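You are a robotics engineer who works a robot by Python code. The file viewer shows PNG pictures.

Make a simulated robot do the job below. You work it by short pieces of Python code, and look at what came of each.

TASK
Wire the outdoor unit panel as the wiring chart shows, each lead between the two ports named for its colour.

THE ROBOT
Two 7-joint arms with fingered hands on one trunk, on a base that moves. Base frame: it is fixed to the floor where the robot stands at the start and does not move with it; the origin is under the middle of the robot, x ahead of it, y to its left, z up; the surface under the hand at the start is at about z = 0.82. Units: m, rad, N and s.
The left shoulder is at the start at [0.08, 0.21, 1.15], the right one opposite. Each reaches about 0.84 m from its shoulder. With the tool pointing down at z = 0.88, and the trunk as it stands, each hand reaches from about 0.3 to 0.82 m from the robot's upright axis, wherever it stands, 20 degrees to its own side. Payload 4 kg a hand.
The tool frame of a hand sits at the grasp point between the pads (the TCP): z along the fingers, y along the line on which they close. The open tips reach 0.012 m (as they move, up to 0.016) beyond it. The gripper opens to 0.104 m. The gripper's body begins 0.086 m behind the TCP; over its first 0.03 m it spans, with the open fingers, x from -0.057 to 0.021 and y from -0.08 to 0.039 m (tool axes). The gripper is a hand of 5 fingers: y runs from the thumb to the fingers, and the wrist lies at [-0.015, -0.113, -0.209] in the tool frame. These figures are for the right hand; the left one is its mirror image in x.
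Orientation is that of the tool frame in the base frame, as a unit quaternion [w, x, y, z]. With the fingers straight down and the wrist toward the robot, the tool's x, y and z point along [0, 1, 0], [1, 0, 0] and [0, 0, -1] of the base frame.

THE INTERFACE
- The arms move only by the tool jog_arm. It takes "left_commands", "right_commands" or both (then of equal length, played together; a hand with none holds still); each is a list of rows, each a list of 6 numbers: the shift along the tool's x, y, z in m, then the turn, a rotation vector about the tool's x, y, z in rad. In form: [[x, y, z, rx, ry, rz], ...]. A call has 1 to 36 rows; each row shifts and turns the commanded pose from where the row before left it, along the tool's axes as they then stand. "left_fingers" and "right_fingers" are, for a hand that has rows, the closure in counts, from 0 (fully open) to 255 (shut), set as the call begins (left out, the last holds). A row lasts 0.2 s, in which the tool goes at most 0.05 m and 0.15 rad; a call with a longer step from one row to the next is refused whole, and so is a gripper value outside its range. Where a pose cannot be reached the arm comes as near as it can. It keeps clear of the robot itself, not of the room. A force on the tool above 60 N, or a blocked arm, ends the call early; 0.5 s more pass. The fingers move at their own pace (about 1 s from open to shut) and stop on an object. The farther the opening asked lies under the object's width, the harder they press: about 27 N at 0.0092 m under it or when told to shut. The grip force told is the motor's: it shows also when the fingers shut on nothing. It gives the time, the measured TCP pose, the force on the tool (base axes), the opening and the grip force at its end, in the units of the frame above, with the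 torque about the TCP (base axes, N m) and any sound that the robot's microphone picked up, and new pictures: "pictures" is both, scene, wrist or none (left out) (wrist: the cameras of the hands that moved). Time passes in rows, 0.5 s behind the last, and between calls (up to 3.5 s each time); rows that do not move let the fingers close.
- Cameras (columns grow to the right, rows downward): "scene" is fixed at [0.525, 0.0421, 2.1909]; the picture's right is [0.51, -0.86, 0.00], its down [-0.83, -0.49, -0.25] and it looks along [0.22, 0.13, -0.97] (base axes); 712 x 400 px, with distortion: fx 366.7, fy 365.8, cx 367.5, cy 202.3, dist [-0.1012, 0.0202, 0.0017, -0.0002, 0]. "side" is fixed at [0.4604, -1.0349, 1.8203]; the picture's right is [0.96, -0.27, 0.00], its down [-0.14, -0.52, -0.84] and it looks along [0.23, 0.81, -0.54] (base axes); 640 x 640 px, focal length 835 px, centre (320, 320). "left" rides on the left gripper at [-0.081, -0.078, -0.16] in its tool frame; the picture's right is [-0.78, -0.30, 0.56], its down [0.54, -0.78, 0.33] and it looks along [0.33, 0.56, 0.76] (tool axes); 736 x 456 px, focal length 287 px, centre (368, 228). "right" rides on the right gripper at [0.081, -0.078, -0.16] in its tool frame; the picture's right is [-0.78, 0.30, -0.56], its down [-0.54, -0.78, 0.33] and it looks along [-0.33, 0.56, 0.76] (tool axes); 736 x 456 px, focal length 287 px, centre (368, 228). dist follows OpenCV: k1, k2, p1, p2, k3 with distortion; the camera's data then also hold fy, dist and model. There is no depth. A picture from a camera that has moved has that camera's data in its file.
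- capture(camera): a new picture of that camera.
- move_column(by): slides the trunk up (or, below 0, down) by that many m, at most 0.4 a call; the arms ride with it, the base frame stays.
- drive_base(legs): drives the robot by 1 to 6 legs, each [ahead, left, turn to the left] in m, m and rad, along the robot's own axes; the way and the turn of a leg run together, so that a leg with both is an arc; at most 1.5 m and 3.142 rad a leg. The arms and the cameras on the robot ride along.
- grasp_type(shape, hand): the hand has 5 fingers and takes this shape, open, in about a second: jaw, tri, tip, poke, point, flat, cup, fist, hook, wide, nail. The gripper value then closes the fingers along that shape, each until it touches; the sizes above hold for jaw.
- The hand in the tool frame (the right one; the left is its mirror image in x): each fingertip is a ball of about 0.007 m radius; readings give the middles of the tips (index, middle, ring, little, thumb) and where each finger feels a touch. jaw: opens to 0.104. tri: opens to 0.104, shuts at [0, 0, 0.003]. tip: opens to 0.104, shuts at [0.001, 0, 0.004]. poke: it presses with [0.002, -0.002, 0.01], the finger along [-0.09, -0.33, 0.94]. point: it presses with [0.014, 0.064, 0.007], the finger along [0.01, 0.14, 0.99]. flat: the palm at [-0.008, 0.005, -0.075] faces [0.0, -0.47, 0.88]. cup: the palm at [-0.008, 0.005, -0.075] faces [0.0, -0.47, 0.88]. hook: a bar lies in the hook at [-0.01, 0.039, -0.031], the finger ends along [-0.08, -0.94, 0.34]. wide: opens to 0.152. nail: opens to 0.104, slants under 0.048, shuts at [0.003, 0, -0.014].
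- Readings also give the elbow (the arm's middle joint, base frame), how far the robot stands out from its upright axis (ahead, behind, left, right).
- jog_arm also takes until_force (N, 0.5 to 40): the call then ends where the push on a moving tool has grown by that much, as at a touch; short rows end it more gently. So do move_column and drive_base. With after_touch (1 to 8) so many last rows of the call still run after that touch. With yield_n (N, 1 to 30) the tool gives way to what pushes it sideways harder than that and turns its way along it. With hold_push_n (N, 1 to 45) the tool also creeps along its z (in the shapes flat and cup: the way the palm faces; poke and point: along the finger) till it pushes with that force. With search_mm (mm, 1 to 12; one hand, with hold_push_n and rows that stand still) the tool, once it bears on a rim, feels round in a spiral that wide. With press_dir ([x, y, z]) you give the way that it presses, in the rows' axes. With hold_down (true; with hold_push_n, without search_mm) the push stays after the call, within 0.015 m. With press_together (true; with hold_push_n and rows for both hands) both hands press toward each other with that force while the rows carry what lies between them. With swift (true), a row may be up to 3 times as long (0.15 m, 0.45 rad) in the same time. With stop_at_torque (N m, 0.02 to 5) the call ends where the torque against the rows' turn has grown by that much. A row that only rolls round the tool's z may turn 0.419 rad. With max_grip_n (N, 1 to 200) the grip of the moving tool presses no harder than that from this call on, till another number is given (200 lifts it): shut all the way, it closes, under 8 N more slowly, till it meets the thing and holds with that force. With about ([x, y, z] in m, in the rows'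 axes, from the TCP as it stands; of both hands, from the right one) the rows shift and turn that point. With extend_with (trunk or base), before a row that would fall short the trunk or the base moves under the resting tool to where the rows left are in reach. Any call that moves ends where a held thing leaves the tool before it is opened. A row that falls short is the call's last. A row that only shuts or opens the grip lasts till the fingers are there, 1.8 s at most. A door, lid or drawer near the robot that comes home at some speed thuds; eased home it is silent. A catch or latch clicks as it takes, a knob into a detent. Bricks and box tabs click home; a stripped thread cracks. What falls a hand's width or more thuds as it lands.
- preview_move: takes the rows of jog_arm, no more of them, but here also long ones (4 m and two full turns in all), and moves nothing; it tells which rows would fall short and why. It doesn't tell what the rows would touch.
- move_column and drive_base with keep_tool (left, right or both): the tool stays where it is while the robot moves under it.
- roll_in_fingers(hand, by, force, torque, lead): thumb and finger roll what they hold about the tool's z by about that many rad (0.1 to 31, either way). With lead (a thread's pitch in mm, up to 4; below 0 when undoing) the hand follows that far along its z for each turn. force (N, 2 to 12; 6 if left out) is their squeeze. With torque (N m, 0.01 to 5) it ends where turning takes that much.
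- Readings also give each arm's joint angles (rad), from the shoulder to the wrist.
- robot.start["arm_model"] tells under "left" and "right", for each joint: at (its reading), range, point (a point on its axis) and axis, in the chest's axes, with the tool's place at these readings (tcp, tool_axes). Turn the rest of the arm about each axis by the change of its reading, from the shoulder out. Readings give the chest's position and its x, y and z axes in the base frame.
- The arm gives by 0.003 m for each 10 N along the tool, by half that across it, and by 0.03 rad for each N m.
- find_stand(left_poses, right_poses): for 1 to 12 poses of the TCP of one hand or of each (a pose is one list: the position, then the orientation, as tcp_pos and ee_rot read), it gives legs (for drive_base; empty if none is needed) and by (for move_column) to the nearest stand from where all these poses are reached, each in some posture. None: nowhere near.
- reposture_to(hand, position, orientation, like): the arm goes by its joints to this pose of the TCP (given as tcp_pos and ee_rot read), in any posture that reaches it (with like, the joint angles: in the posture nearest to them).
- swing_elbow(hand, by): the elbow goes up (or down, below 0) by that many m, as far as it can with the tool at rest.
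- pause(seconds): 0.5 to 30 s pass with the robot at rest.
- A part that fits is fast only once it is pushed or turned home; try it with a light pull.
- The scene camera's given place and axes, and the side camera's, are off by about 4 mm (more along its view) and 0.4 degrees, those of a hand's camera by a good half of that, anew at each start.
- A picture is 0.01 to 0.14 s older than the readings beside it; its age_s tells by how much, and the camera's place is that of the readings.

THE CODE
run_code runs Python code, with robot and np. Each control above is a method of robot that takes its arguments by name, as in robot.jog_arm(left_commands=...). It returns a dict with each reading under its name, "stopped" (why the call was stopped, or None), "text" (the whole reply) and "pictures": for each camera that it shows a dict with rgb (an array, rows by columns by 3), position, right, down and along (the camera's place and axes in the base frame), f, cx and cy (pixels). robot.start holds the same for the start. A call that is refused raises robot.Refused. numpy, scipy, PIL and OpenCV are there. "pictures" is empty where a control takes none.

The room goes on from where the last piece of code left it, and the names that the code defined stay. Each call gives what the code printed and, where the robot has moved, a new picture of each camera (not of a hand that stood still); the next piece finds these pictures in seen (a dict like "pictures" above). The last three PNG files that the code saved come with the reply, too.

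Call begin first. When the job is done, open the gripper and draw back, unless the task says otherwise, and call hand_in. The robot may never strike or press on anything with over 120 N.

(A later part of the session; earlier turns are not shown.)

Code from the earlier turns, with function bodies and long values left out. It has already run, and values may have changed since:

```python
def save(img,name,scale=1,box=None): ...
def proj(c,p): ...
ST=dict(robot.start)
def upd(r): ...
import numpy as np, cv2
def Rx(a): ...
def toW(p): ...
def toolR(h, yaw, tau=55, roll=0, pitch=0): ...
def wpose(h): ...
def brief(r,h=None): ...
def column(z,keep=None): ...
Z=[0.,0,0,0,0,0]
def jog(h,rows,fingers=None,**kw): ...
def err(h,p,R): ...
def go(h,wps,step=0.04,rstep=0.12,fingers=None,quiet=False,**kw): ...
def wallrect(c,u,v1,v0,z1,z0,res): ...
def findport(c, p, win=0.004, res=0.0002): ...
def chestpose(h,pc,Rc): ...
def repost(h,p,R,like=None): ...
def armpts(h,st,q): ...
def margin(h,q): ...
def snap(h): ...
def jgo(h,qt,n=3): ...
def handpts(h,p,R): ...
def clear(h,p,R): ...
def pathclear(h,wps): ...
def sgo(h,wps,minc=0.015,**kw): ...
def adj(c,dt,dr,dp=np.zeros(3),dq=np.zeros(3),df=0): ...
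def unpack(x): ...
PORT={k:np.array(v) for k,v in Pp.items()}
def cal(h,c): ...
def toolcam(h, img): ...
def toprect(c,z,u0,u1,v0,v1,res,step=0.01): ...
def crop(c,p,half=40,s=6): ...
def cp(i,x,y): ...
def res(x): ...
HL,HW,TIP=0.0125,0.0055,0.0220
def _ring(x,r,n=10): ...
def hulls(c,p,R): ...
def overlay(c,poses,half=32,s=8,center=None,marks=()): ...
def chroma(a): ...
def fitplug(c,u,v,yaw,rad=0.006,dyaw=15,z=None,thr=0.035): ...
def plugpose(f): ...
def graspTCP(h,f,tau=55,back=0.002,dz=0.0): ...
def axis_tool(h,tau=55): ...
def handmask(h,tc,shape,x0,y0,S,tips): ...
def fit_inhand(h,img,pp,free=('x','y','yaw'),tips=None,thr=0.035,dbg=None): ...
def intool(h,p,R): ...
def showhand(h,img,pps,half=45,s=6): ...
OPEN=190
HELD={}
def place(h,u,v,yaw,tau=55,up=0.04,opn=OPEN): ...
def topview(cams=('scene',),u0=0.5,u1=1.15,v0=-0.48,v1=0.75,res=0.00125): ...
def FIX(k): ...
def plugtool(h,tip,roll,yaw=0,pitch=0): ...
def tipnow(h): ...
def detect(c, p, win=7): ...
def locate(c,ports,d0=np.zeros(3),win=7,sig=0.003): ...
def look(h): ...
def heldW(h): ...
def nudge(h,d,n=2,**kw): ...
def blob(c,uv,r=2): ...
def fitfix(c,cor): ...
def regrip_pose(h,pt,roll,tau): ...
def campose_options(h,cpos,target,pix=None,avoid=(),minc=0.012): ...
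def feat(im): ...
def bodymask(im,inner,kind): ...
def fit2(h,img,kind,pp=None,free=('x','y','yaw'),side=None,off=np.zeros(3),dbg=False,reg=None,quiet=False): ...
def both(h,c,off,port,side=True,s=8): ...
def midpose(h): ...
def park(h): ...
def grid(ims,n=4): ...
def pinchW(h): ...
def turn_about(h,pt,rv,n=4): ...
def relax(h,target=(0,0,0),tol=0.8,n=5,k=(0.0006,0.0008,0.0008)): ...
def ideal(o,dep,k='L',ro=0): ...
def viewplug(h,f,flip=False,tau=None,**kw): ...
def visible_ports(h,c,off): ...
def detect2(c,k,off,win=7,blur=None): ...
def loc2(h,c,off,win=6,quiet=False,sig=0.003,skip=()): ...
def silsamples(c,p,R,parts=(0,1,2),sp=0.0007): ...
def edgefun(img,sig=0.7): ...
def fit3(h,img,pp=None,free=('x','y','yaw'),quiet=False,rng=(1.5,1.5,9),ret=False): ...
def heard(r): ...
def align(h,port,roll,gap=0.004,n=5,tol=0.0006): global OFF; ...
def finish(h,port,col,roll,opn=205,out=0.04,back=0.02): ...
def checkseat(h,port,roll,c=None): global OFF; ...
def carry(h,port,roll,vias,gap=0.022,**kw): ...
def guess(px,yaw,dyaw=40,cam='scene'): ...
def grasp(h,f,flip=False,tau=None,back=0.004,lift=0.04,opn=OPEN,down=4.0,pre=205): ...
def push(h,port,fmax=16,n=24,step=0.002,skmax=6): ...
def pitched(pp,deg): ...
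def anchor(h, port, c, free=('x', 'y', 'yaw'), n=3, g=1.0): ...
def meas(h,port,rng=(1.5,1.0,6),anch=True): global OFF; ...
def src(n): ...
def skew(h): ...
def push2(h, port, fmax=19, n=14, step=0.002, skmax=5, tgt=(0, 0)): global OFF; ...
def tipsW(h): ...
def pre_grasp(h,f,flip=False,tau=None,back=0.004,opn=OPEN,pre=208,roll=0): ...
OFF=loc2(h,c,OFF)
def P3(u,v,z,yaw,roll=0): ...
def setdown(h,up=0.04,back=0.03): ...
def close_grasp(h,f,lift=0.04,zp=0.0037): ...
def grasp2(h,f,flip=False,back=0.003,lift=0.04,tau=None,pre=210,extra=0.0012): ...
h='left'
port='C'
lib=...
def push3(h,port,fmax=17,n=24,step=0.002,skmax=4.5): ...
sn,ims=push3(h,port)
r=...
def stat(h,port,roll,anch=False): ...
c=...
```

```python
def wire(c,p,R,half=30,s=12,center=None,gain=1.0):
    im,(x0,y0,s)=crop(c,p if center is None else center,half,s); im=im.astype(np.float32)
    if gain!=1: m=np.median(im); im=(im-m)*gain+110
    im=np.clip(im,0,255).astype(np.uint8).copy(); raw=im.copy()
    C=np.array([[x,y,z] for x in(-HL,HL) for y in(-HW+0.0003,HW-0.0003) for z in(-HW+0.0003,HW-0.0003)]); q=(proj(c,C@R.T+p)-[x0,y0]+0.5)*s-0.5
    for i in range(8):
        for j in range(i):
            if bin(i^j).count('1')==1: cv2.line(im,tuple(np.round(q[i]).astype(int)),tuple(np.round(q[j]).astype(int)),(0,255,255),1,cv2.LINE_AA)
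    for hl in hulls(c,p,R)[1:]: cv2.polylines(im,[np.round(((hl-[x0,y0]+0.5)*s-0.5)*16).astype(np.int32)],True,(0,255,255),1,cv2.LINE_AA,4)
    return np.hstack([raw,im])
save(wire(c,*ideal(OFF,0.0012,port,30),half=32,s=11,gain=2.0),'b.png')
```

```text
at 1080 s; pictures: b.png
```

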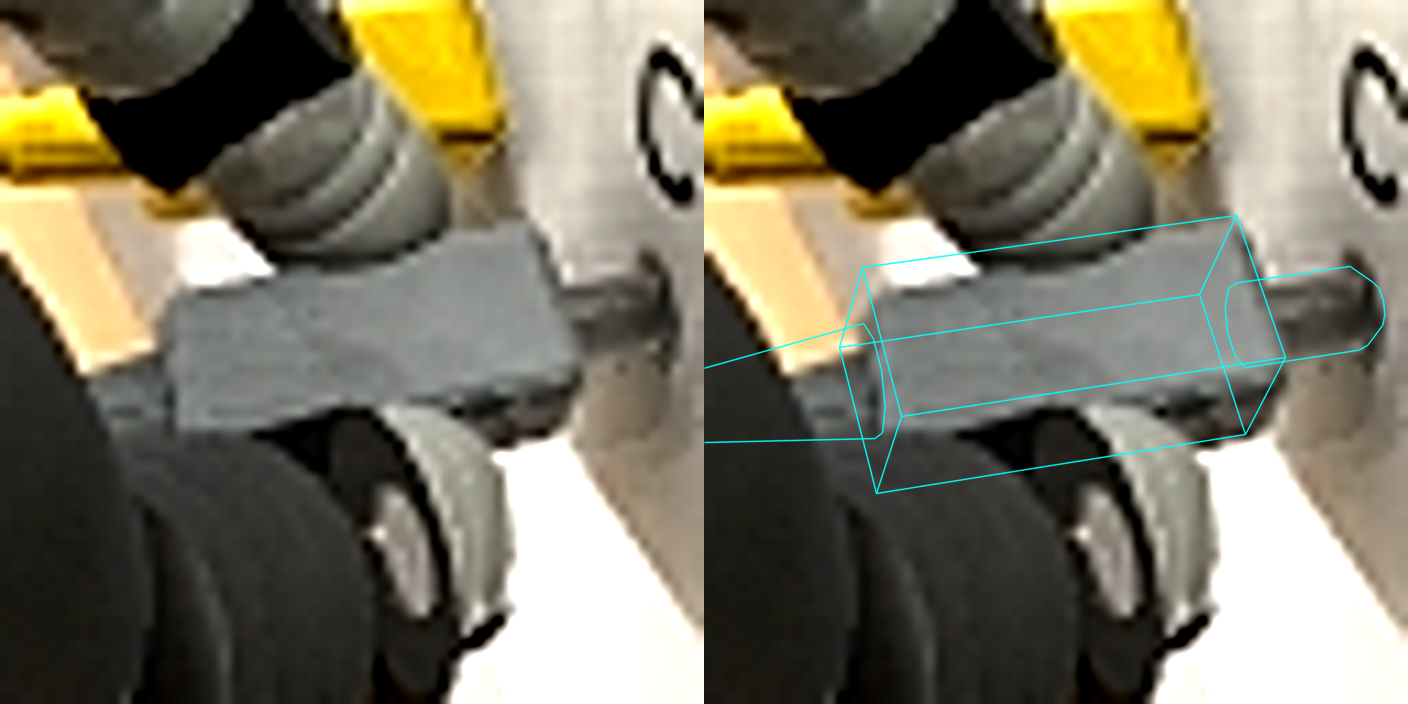

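```python
Q=Rx(np.radians(30))
turn_about(h,PORT[port]+OFF,Q@[0,np.radians(4),0],3)
jog(h,[Z]*2,fingers=255,max_grip_n=14)
c,F,t=stat(h,port,30)
ims=[wire(c,*ideal(OFF,max(t[0],0),port,35),half=30,s=5,gain=1.6)]
for i in range(4):
    r=nudge(h,[0.0018,0,0]); hd=heard(r)
    c,F,t=stat(h,port,30); ims.append(wire(c,*ideal(OFF,max(t[0],0),port,35),half=30,s=5,gain=1.6))
    if hd or F[0]<-8.5: print(hd); break
save(grid(ims,2),'b.png')
```

```text
tip [0.8 0.6 0.4] ax [ 1.7 -4.6] idx [-16.8  13.3   6.6] thb [-24.2  -6.7   2.9] F [-2.8  2.3  0.7] g14 
 tip [0.7 0.3 1.1] ax [-1.6 -4.6] idx [-15.9  13.9   7.3] thb [-22.8  -6.    2.1] F [-6.2  2.3  0.8] g14 
 tip [0.9 0.1 1.2] ax [-3.5 -4.5] idx [-15.4  14.    7.3] thb [-22.3  -6.    2.1] F [-7.3  2.2  1.1] g14 
 tip [ 0.9 -0.5  1.8] ax [-7.6 -4.6] idx [-14.5  14.1   7.9] thb [-22.6  -7.    3.6] F [-9.5  2.2  0.7] g14 
[]
at 1086 s; pictures: scene, left, side, b.png
```

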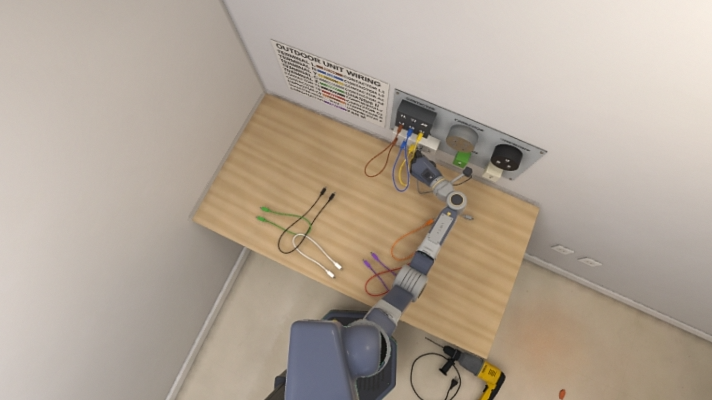

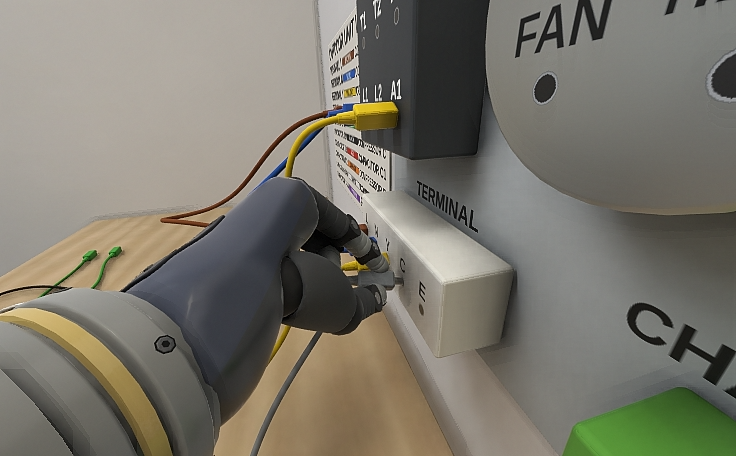

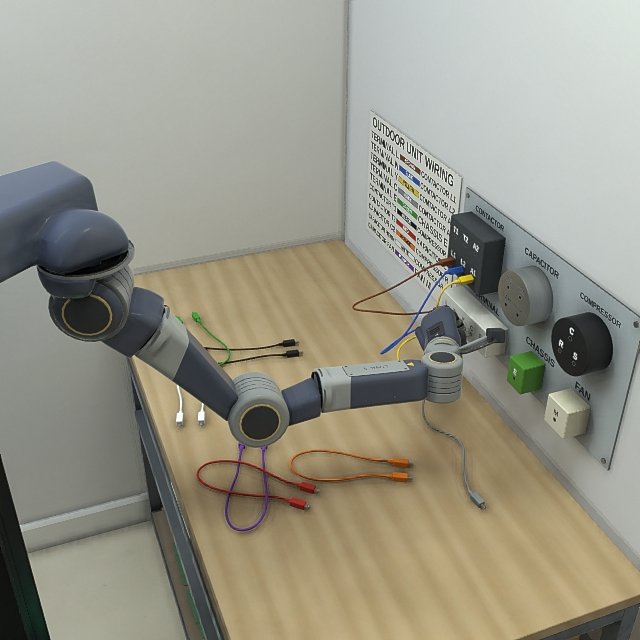

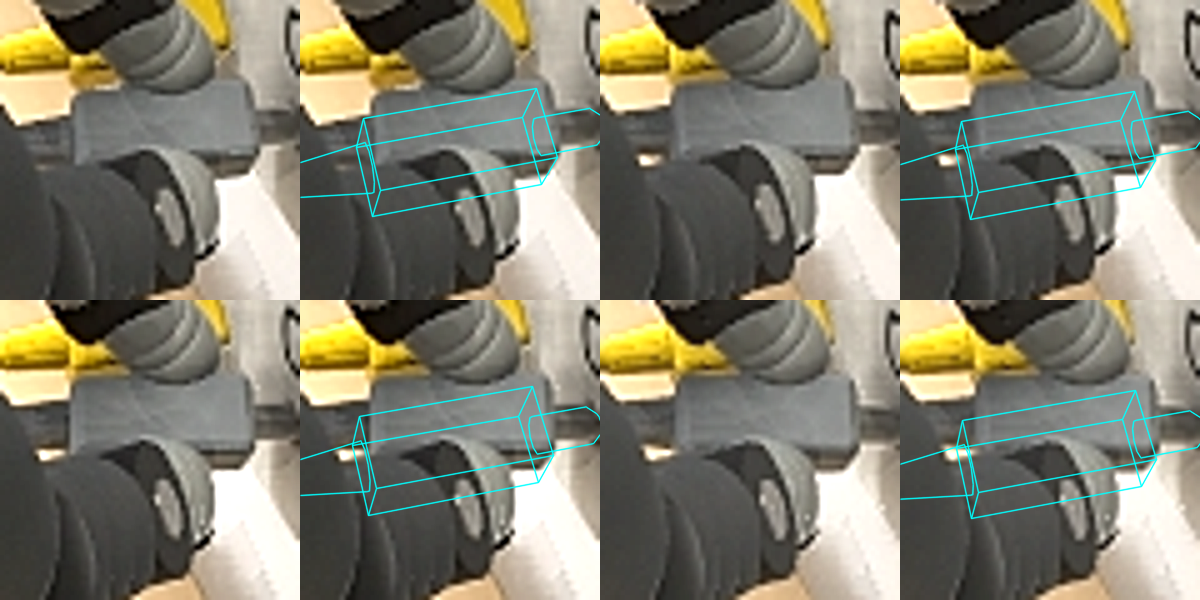

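```python
r=jog(h,[Z]*2,fingers=255,max_grip_n=6)
for i in range(3):
    r=nudge(h,[-0.003,0,0]); c,F,t=stat(h,port,30)
r=nudge(h,[-0.012,0,0],4); c,F,t=stat(h,port,30)
print(ST['left_fingertips'][0],ST['left_fingertips'][4],ST['left_touch'])
save(both(h,c,OFF,port),'b.png')
```

```text
tip [ 1.3 -1.4  1.8] ax [-4.9 -4.4] idx [-17.7  12.1   4.8] thb [-22.6  -8.4   1.9] F [-4.2  0.6  1.3] g6 
 tip [ 1.4 -0.2  1. ] ax [ 3.6 -4.4] idx [-18.6  11.2   4.8] thb [-21.7  -9.6   2.5] F [-1.6  0.5  0.7] g3 
 tip [ 1.4  0.4 -0.2] ax [ 6.2 -4.4] idx [-19.9  10.9   2.1] thb [-22.4 -11.4   1.3] F [ 2.2 -0.2  0.6] g5 
 tip [-11.5  -1.4  -0.6] ax [ 3.3 -4.5] idx [-32.8   9.8   1.8] thb [-35.3 -12.5   0.9] F [-0.1  0.  -0.1] g3 
[-0.0007, 0.0107, 0.0066] [0.0024, -0.0115, 0.0047] [[-0.0015, 0.0067, 0.0062], None, None, None, [0.0007, -0.0047, 0.004]]
at 1093 s; pictures: scene, left, side, b.png
```

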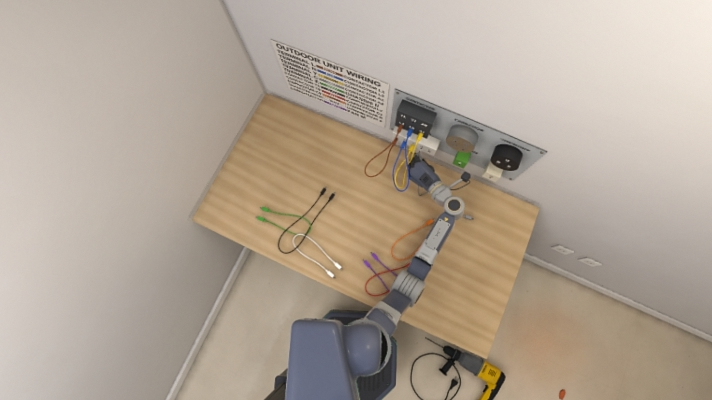

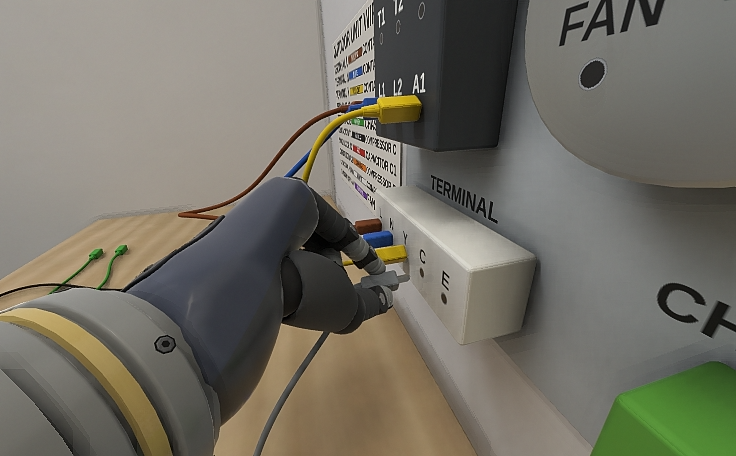

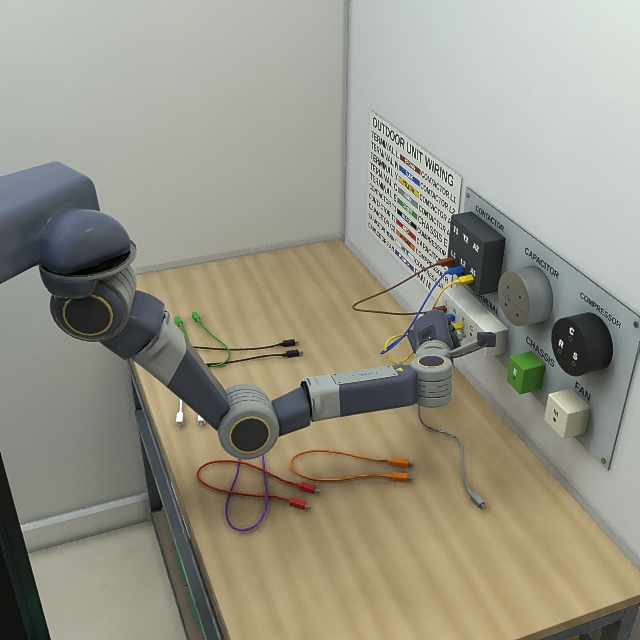

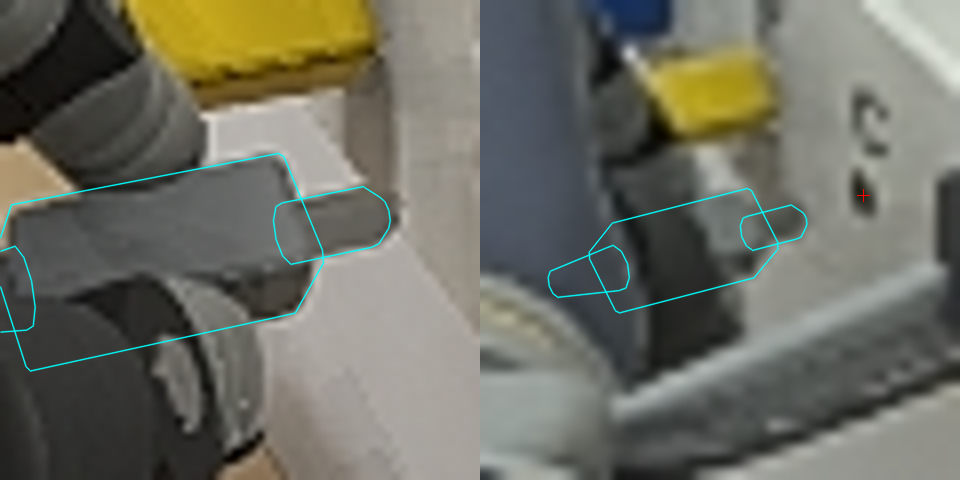

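```python
jog(h,[Z]*2,fingers=255,max_grip_n=8)
sgo(h,[(wpose(h)[0]+[-0.005,-0.04,-0.01],None),P3(1.01,-0.06,0.91,-15,10)],step=0.012,rstep=0.08,quiet=True)
column(1.27,keep='left')
sgo(h,[P3(0.99,-0.07,0.85,-25,0)],step=0.012,rstep=0.08,minc=0.005)
setdown(h,up=0.05,back=0.045)
c=look(h)
f=tuple(float(x) for x in fitplug(c,0.995,-0.072,-25,rad=0.008,dyaw=25)); print(f)
save(overlay(c,[plugpose(f)],50,6),'b.png')
```

```text
t=1099 stopped=None | l p=[ 0.9878 -0.0706  0.8497] F=[ 0.  -0.6 -0.4] w=0.0000 g=3.9 left_touch: [[0.0006, 0.0066, 0.0066], -, -, -, [0.0014, -0.0053, 0.0051]]
(0.984328342898561, -0.06750603221406329, -25.011467637686238)
at 1108 s; pictures: scene, right, left, side, b.png
```

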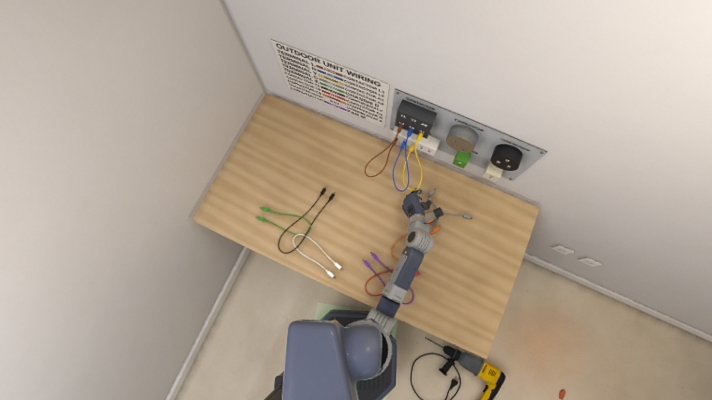

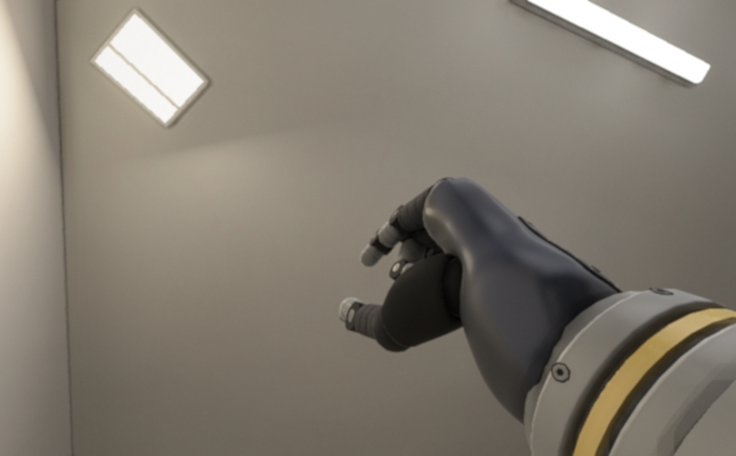

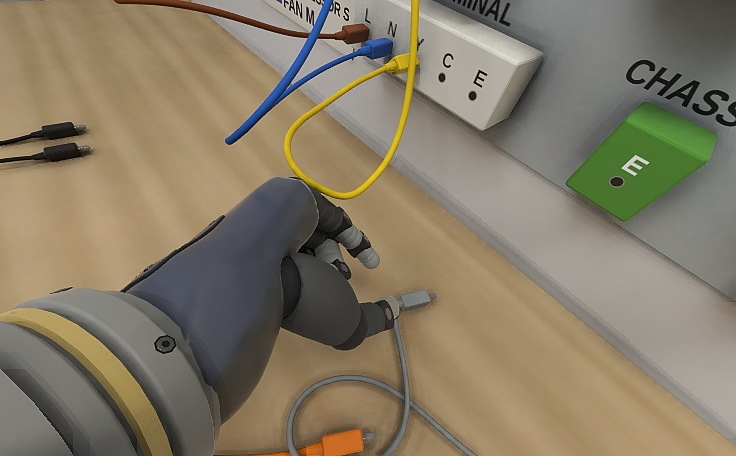

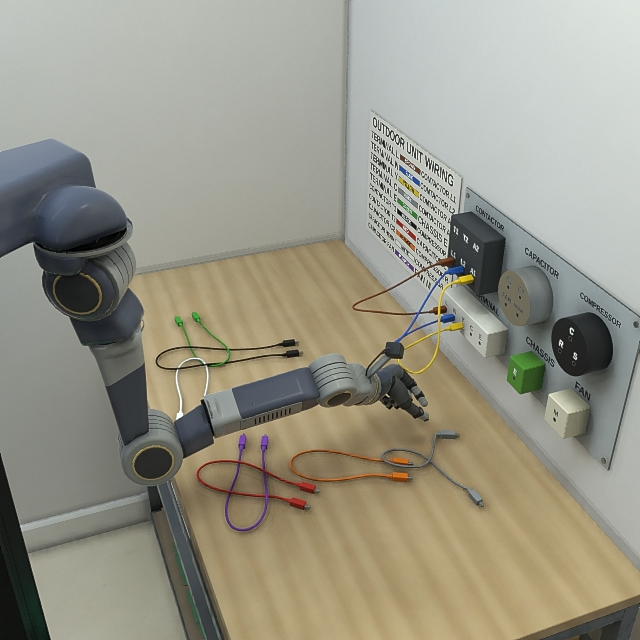

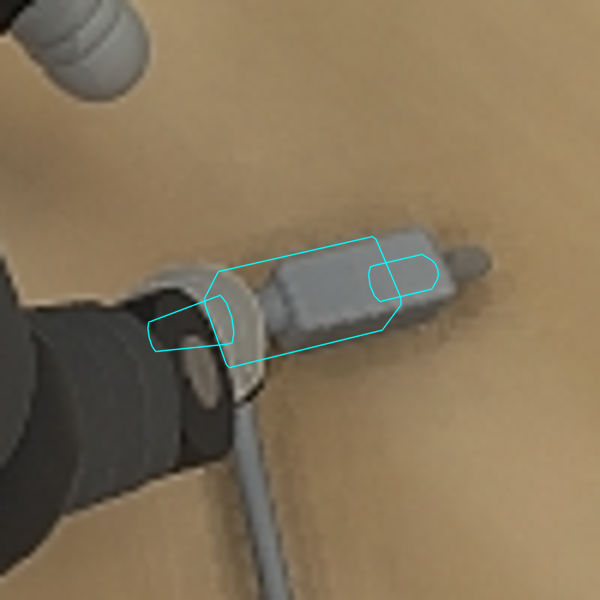

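```python
lib='''
GRIP=14
def dcoord(h,R0): return -np.dot(np.mean([ST[h+'_fingertips'][i] for i in(0,4)],0),R0[:,2])
def close_grasp(h,f,lift=0.04,dz=0.0059):
    r=jog(h,[Z]*6,fingers=255,max_grip_n=GRIP); brief(r,h)
    c2=look(h); pg,Rg=wpose(h)
    p0,R0=intool(h,*plugpose(f)); tc=toolcam(h,None); ry=p0-tc['position']; e=-np.dot(p0,R0[:,2])-dz
    p0=p0+ry*e/np.dot(ry,R0[:,2])
    pp=fit3(h,c2['rgb'],fit_inhand(h,c2['rgb'],(p0,R0))); d0=dcoord(h,R0)
    r=go(h,[(pg+[0,0,lift],None)],step=0.006,quiet=True)
    c3=look(h); pp2=fit3(h,c3['rgb'],pp); HELD[h]=pp2
    print('e %.1f'%(e*1000),'pinch down %.1f %.1f'%(d0*1000,dcoord(h,R0)*1000),'tips in plug frame mm',((np.array(ST[h+'_fingertips'])[[0,4]]-pp2[0])@pp2[1]*1000).round(1).tolist())
    return np.hstack([showhand(h,c2['rgb'],[pp],40,6),showhand(h,c3['rgb'],[pp,pp2],40,6)])
def grasp2(h,f,flip=False,back=0.003,lift=0.04,tau=None,pre=210):
    pre_grasp(h,f,flip,tau,back,pre=pre)
    F=toW(upd(robot.pause(seconds=0.5))[h+'_mean force'])
    if F[2]<0.9: nudge(h,[0,0,-0.0005],2)
    return close_grasp(h,f,lift)
'''
open('lib29.py','a').write(lib); exec(lib)
go(h,[(wpose(h)[0]+[-0.015,0.007,0],None)],step=0.01,quiet=True,fingers=OPEN)
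c=look(h); f=tuple(float(x) for x in fitplug(c,0.993,-0.071,-25,rad=0.003,dyaw=10)); print(f)
a=overlay(c,[plugpose(f)],40,6)
save(np.hstack([a,grasp2(h,f)]),'b.png')
```

```text
(0.9918829602786957, -0.0726414610218219, -23.33771564491875)
touch dz 0.0015 [-0.1 -0.7 -1.5] [-0.3  0.1  0.2] [None, None, None, None, [0.0042, -0.0184, 0.0123]] tips z [ 8.5 38.6 32.5 28.5  9.7] F [-0.6  0.5  2. ]
t=1117 stopped=None | l p=[ 0.987  -0.0704  0.8314] F=[ 0.1 -0.1  1.7] w=0.0080 g=5.9 left_touch: [[-0.0003, 0.0054, 0.0046], -, -, -, [-0.0002, -0.0074, 0.0053]]
inhand fit {'x': -0.9, 'y': -1.2, 'yaw': 0.1}
fit3 {'x': 0.4, 'y': -0.0, 'yaw': -0.5} score 0.80 n=46
fit3 {'x': -0.2, 'y': -0.2, 'yaw': -0.6} score 0.86 n=47
e -0.8 pinch down 1.6 1.6 tips in plug frame mm [[-1.8, 12.4, 3.8], [-2.1, -10.4, 4.8]]
at 1119 s; pictures: scene, left, side, b.png
```

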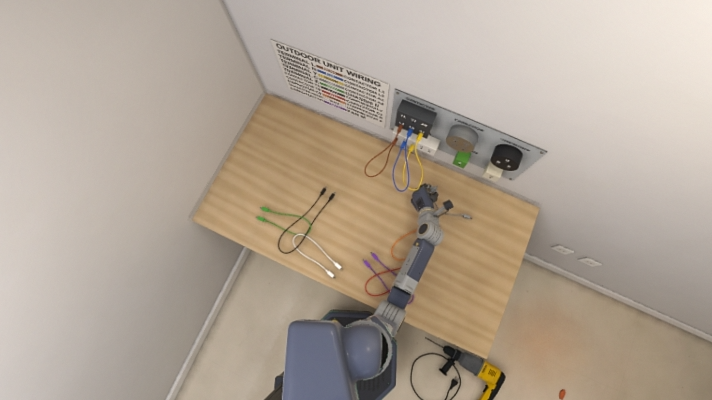

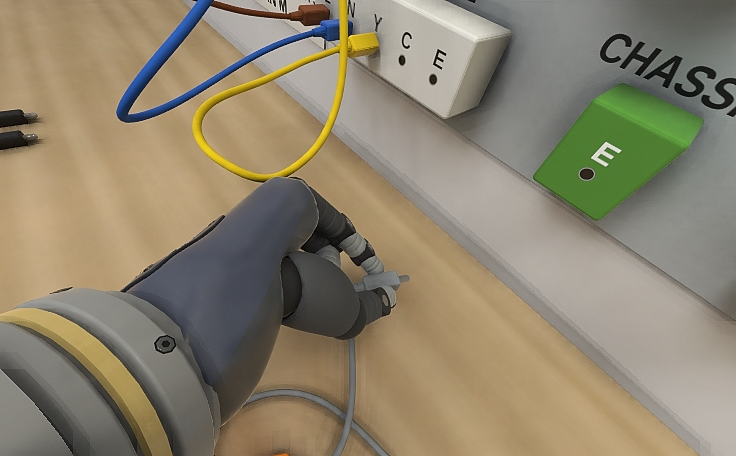

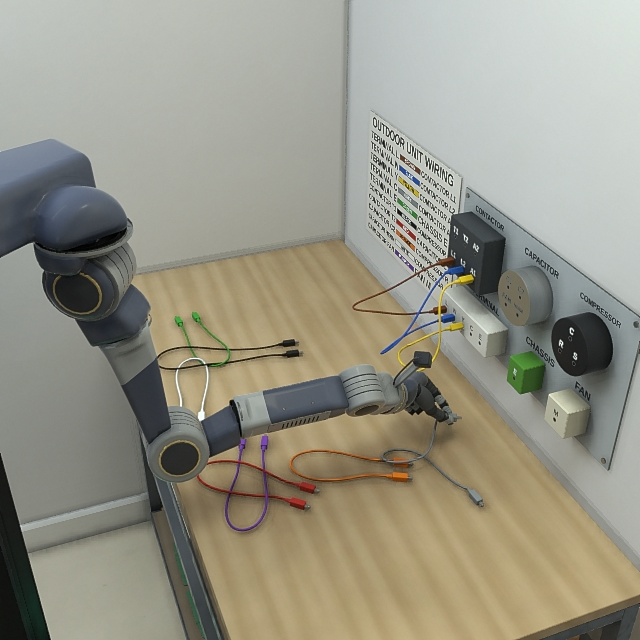

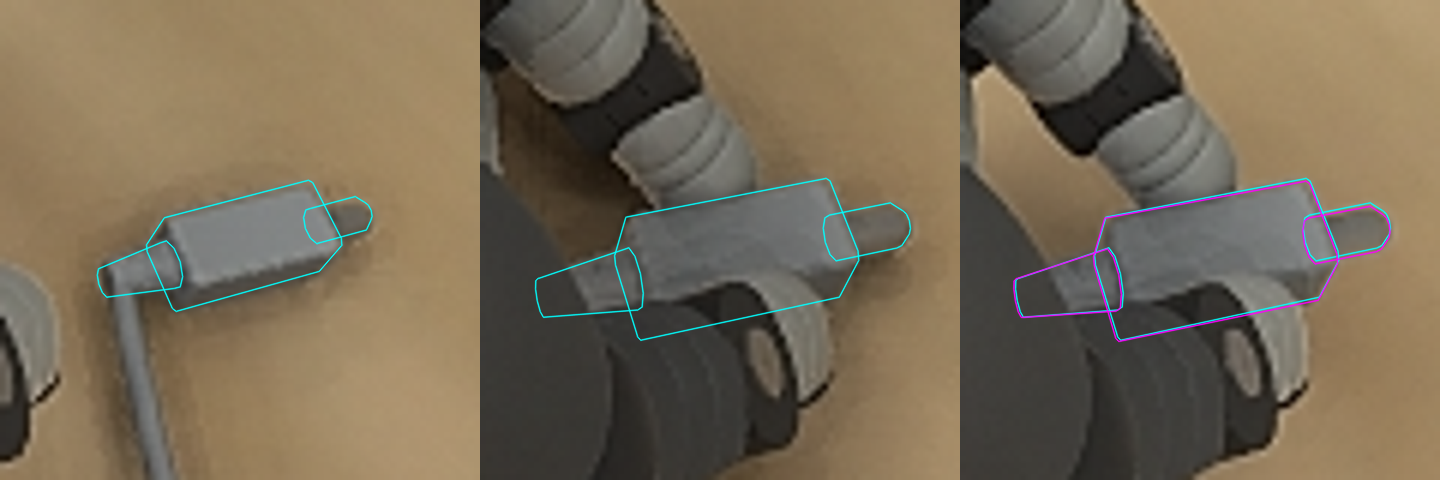

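```python
lib='''
def push4(h,port,roll,fmax=16,n=22,skmax=4.5,yawfb=True):
    ims=[]; snapped=False; sk0=skew(h); hd=[]; Q=Rx(np.radians(roll)); hold=0; yawf=0; Fl=np.zeros(2)
    for i in range(n):
        c,F,t,A,R=meas(h,port,anch=False); hd+=heard(ST); Fq=F@Q; tq=t@Q; ax=np.degrees(R[:,0]@Q)[1:]
        dth=skew(h)-sk0; sk=np.hypot(dth[0],dth[2])*1000; pw=(pinchW(h)-PORT[port]-OFF)@Q
        print(' tip',(tq*1000).round(1),'pinch',(pw*1000).round(1),'ax',ax.round(1),'F',Fq.round(1),'g%.0f'%ST[h+'_gripper_force'],'sk%.1f'%sk,hd or '')
        ims.append(wire(c,*ideal(OFF,t[0],port,roll),half=28,s=4,gain=1.0,center=PORT[port]+OFF-[0.014,0,0])[:,224:])
        if hd: snapped=True; break
        fl=np.hypot(Fq[1],Fq[2])
        if Fq[0]<-fmax or sk>skmax or fl>3+0.2*abs(Fq[0]) or (Fq[0]<-4 and t[0]<-0.0012) or (Fq[0]<-7.5 and t[0]<0.0016): print(' ABORT'); break
        p,Rt=wpose(h); d=np.array([0.0015,0,0]); w=np.zeros(3); yawf=0.4*yawf+0.6*ax[0]
        if Fq[0]>-1.0 and fl<1.0 and t[0]<0.0:
            d[1:]=np.clip(-0.6*tq[1:],-0.001,0.001)
        else:
            dead=lambda x,a:np.sign(x)*max(abs(x)-a,0)
            if Fq[0]>-5.5: d[1]=0.0005*dead(Fq[1],0.6); d[2]=0.0008*dead(Fq[2],0.4)
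            else: d[0]=0.002; d[2]=0.0004*dead(Fq[2],0.8)
            d[1:]=np.clip(d[1:],-0.0012,0.0012)
            if yawfb and abs(yawf)>1.8 and t[0]<0.004: w[2]=-np.radians(np.clip(0.6*yawf,-2,2)); yawf+=np.degrees(w[2])
            if (fl>1.5 and Fq[0]>-5.5 or abs(yawf)>3) and hold<2 and Fq[0]<-1.5: d[0]=0; hold+=1
            else: hold=0
        r=jog(h,[[float(x) for x in np.r_[Rt.T@Q@d/2,Rt.T@Q@w/2]]]*2,about=[float(x) for x in Rt.T@(PORT[port]+OFF-p)]); hd=heard(r)
        if r['stopped']: print(r['stopped']); break
    return snapped,ims
'''
open('lib30.py','w').write(lib); exec(lib)
sgo(h,[P3(1.0,-0.08,0.92,-20,10)],step=0.012,rstep=0.08,quiet=True)
column(1.23,keep='left')
c=carry(h,port,30,[((1.055,-0.04,0.96),30,-5)])
c=align(h,port,30)
sn,ims=push4(h,port,30)
save(grid(ims,5),'b.png')
```

```text
t=1125 stopped=None | l p=[1.0362 0.0297 0.9639] F=[0.4 0.8 0.1] w=0.0079 g=6.0 left_touch: [[-0.0014, 0.0062, 0.0038], -, -, -, [-0.0013, -0.0057, 0.0031]]
 q [0.845, 0.682, 0.293, 0.965, -1.532, -1.091, 2.094] elbow [ 0.58 -0.11  0.98]
fit3 {'x': -0.1, 'y': -0.1, 'yaw': -0.3} score 1.12 n=50
off [-1.6 -1.3 -0.1] rot [-0.06 -0.11 -0.05] C:0.96/0.1 E:0.97/0.1 FAN:0.91/0.0 T1:0.95/0.0 T2:0.97/0.0
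 align [-22.2  -0.9   1.4] ang 0.5
 align [-4.1  0.6 -1.4] ang 0.3
 align [-4.2  0.4 -0. ] ang 0.3
 tip [-4.2  0.4 -0.3] pinch [-28.5   1.1   3.5] ax [-0.3  0.2] F [ 0.3  0.2 -0.1] g6 sk0.0 
 tip [-2.7  0.5  0.2] pinch [-26.7   0.9   4. ] ax [1.4 0.2] F [ 0.1 -0.1 -0.2] g6 sk0.0 
 tip [-0.8 -0.5  0.2] pinch [-25.4   0.1   3.9] ax [0.1 0.2] F [-0.2  0.   0. ] g6 sk0.0 
 tip [ 0.4  0.2 -0.1] pinch [-24.4   0.6   3.6] ax [0.2 0.2] F [-0.9 -0.4  0.3] g6 sk0.0 
 tip [ 1.6  0.9 -0.2] pinch [-21.5   4.6   6.1] ax [-9.3  0. ] F [-2.6  1.6 -0.1] g14 sk7.0 
 ABORT
at 1134 s; pictures: scene, right, left, side, b.png
```

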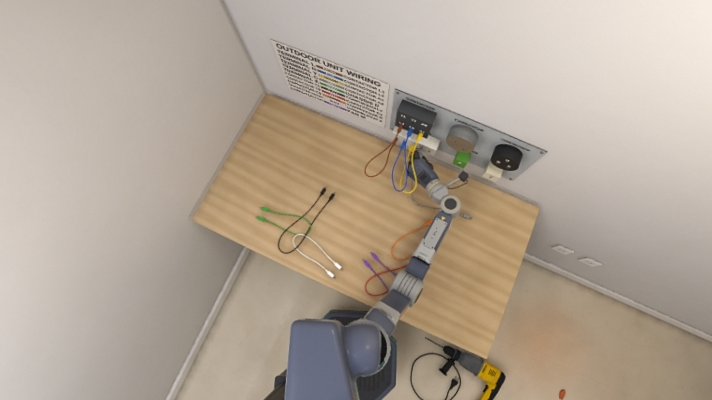

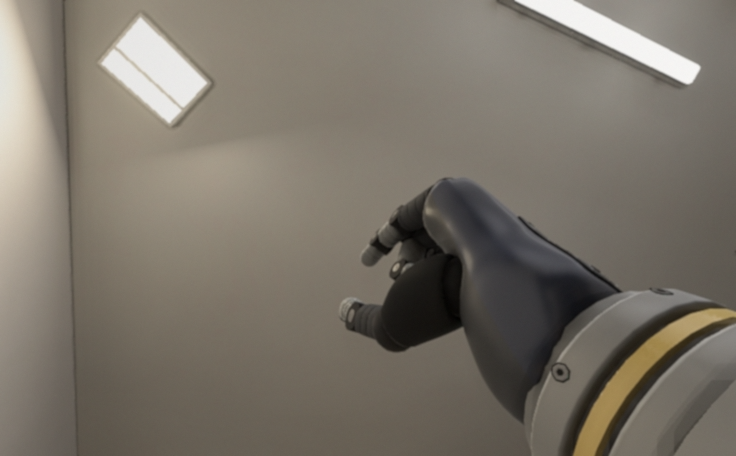

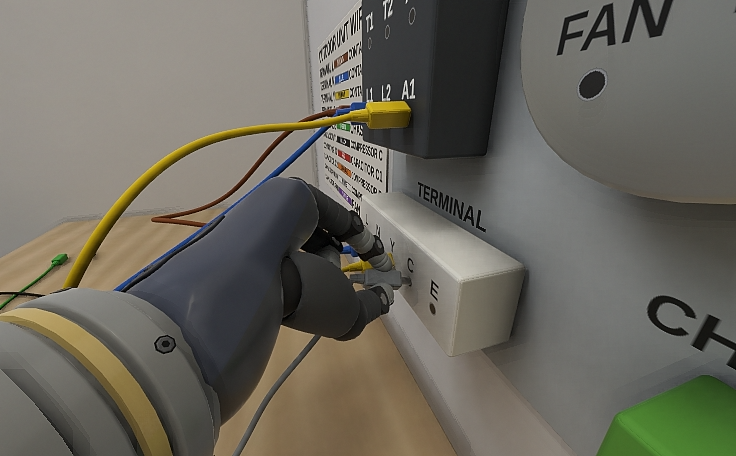

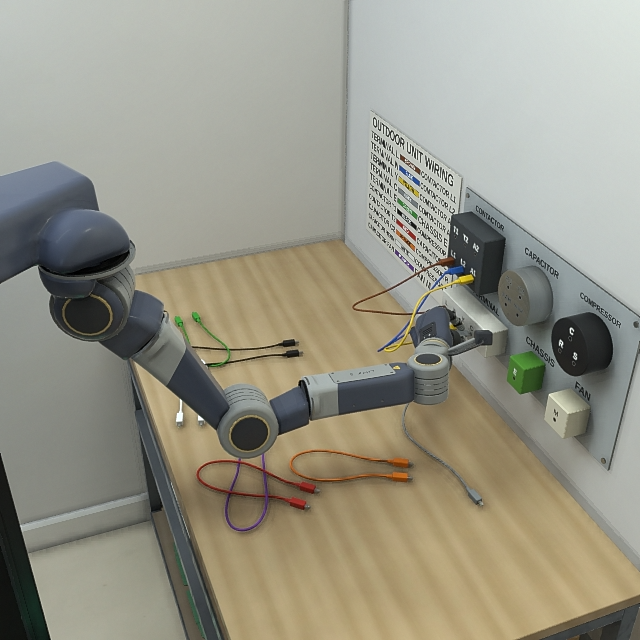

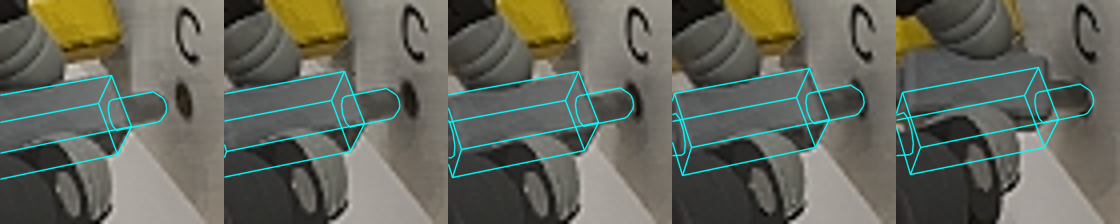

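```python
print(ST['left_fingertips'][0],ST['left_fingertips'][4],ST['left_touch'])
r=jog(h,[Z]*3,fingers=255,max_grip_n=6)
c,F,t=stat(h,port,30)
print(ST['left_fingertips'][0],ST['left_fingertips'][4],ST['left_touch'])
save(wire(c,*ideal(OFF,0.0015,port,30),half=34,s=10,gain=1.6,center=PORT[port]+OFF-[0.014,0,0]),'b.png')
```

```text
[-0.0077, 0.0102, 0.0043] [0.0004, -0.0097, 0.0018] [[-0.0055, 0.0064, 0.0037], None, None, None, [-0.0023, -0.0043, 0.0016]]
 tip [ 1.2 -1.8  0.3] ax [-8.6  0.1] idx [-21.8  11.4   4.5] thb [-20.5 -11.6   5.2] F [-1.7 -1.4  0.5] g6 
[-0.0012, 0.0104, 0.0038] [-0.0026, -0.0126, 0.0038] [[-0.0015, 0.0047, 0.0036], None, None, None, [-0.0017, -0.0071, 0.0029]]
at 1136 s; pictures: scene, side, b.png
```

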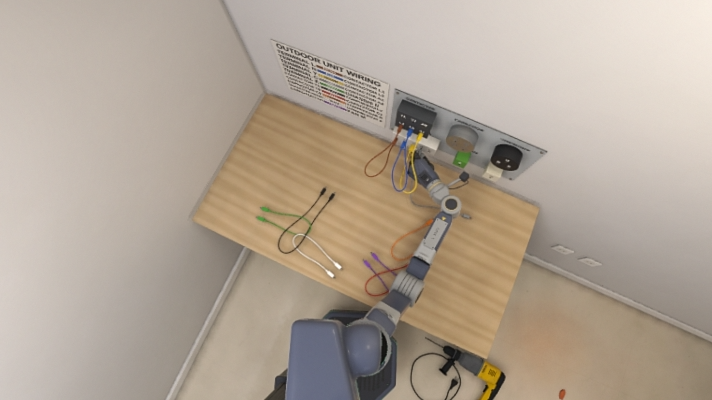

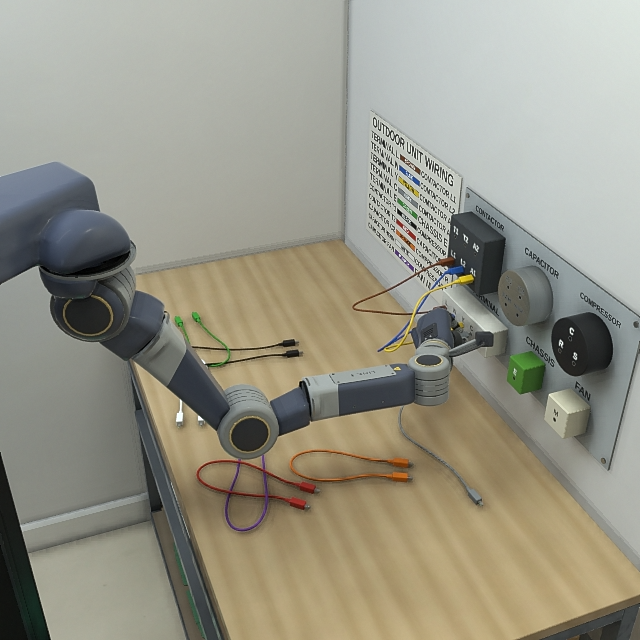

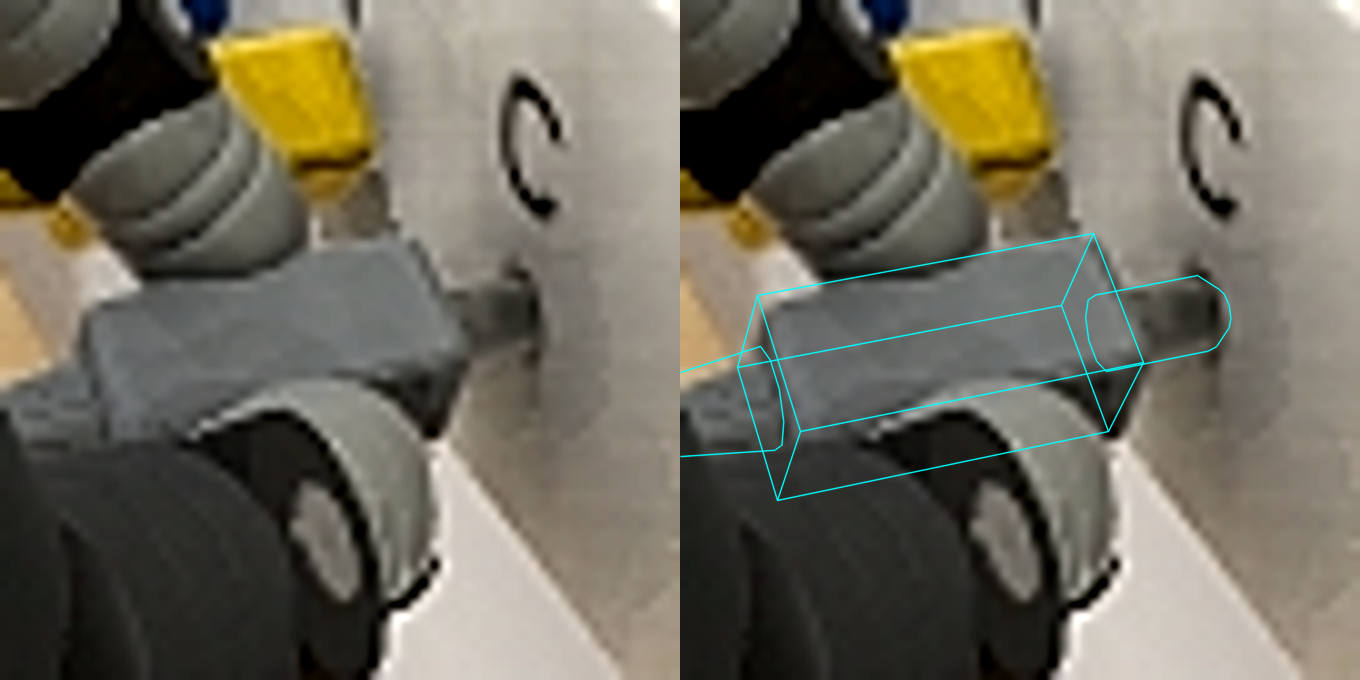

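```python
HELD[h]=fit3(h,c['rgb'],intool(h,*ideal(OFF,0.0015,port,30)),rng=(1.0,1.0,3))
sn,ims=push4(h,port,30,fmax=9,n=8)
save(grid(ims,4),'b.png')
```

```text
fit3 {'x': 0.3, 'y': -0.7, 'yaw': 4.5} score 0.67 n=43
 tip [1.8 1.1 0. ] pinch [-21.1   0.    4.8] ax [4.4 0.1] F [-1.5 -1.6  0.4] g6 sk0.0 
 tip [1.5 0.9 0.4] pinch [-21.8   0.7   4.6] ax [4.2 0.2] F [-1.9 -0.4  0.9] g4 sk2.2 
 tip [1.7 0.2 0.4] pinch [-20.1   1.    4.3] ax [-0.7 -0.2] F [-1.3  0.   0. ] g3 sk1.4 
 tip [1.7 0.6 0.7] pinch [-18.3   0.8   4.7] ax [ 1.9 -0.1] F [-1.6 -0.2  0.1] g3 sk1.4 
 tip [ 1.9  1.1 -0. ] pinch [-17.1   1.3   3.9] ax [ 3.7 -0.1] F [-1.6 -0.4  0.2] g3 sk1.4 
 tip [1.4 0.7 0.3] pinch [-15.4   1.4   4.2] ax [5.4 0. ] F [-1.5  0.1  0.1] g3 sk1.4 
 tip [1.3 0.2 0.6] pinch [-14.9   2.    4.5] ax [ 2.2 -0. ] F [-1.7 -0.5  0.2] g3 sk1.4 
 tip [ 1.5 -0.2  0.6] pinch [-13.9   2.8   4.9] ax [1.1 0.2] F [-2.7 -0.1 -0. ] g6 sk2.4
at 1146 s; pictures: scene, left, side, b.png
```

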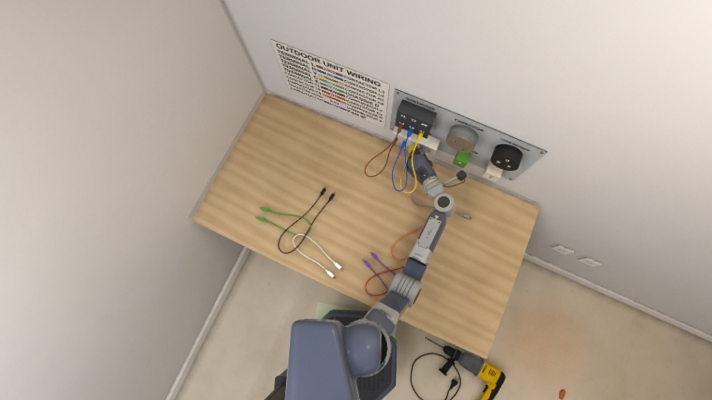

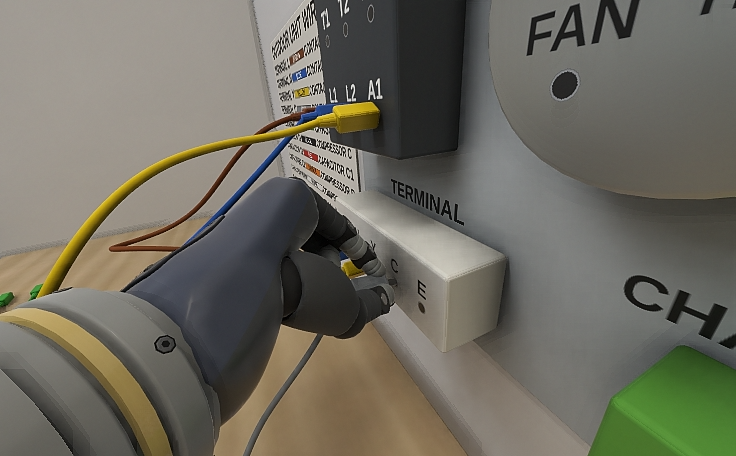

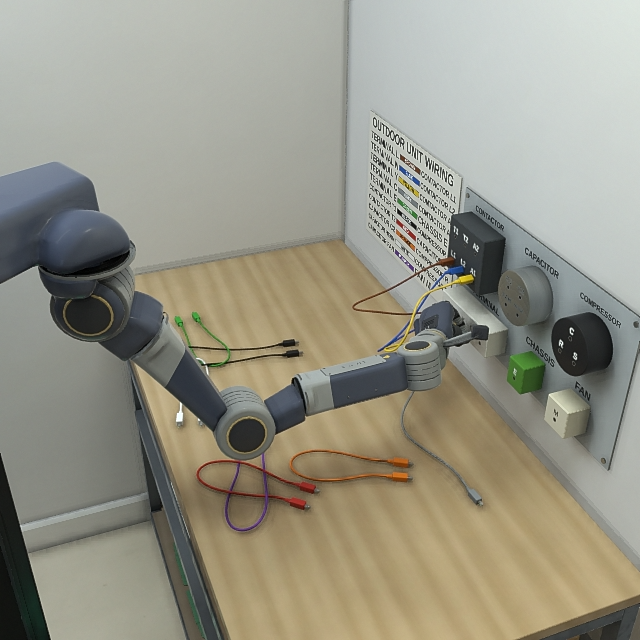

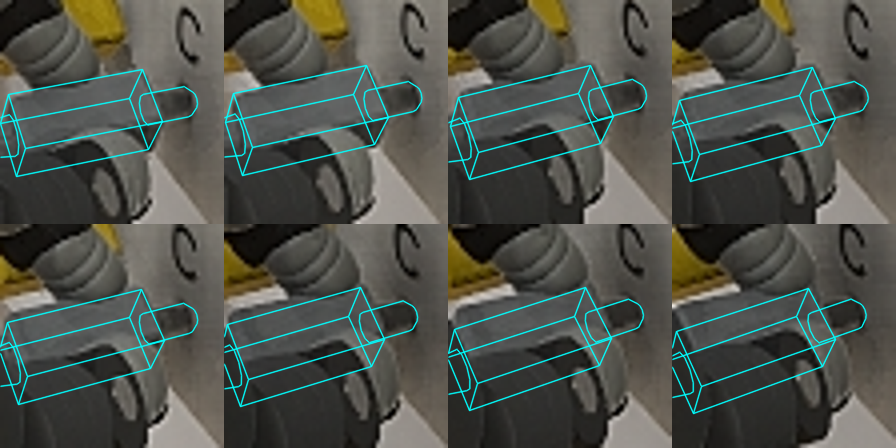

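```python
jog(h,[Z]*2,fingers=255,max_grip_n=9)
r=nudge(h,[-0.012,0,0],6); brief(r,h)
sgo(h,[(wpose(h)[0]+[-0.005,-0.04,-0.02],None),P3(1.01,-0.08,0.90,-20,10)],step=0.012,rstep=0.08,quiet=True,minc=0.005)
column(1.27,keep='left')
sgo(h,[P3(1.0,-0.085,0.85,-25,0)],step=0.012,rstep=0.08,minc=0.005)
c=look(h); save(crop(c,wpose(h)[0],50,6)[0],'a.png')
setdown(h,up=0.05,back=0.06)
save(topview(('scene','side'),0.6,1.15,-0.4,0.2,0.001),'b.png')
```

```text
t=1148 stopped=None | l p=[1.0585 0.0328 0.9634] F=[ 0.   0.2 -1. ] w=0.0046 g=4.0 left_touch: [[-0.0011, 0.0066, 0.0037], -, -, -, [-0.0002, -0.0059, 0.0025]]
t=1154 stopped=None | l p=[ 1.001  -0.0848  0.8502] F=[ 0.1 -0.   0.5] w=0.0074 g=4.4 left_touch: [[-0.0012, 0.0049, 0.0035], -, -, -, [0.0001, -0.0076, 0.003]]
at 1163 s; pictures: scene, right, left, side, a.png, b.png
```

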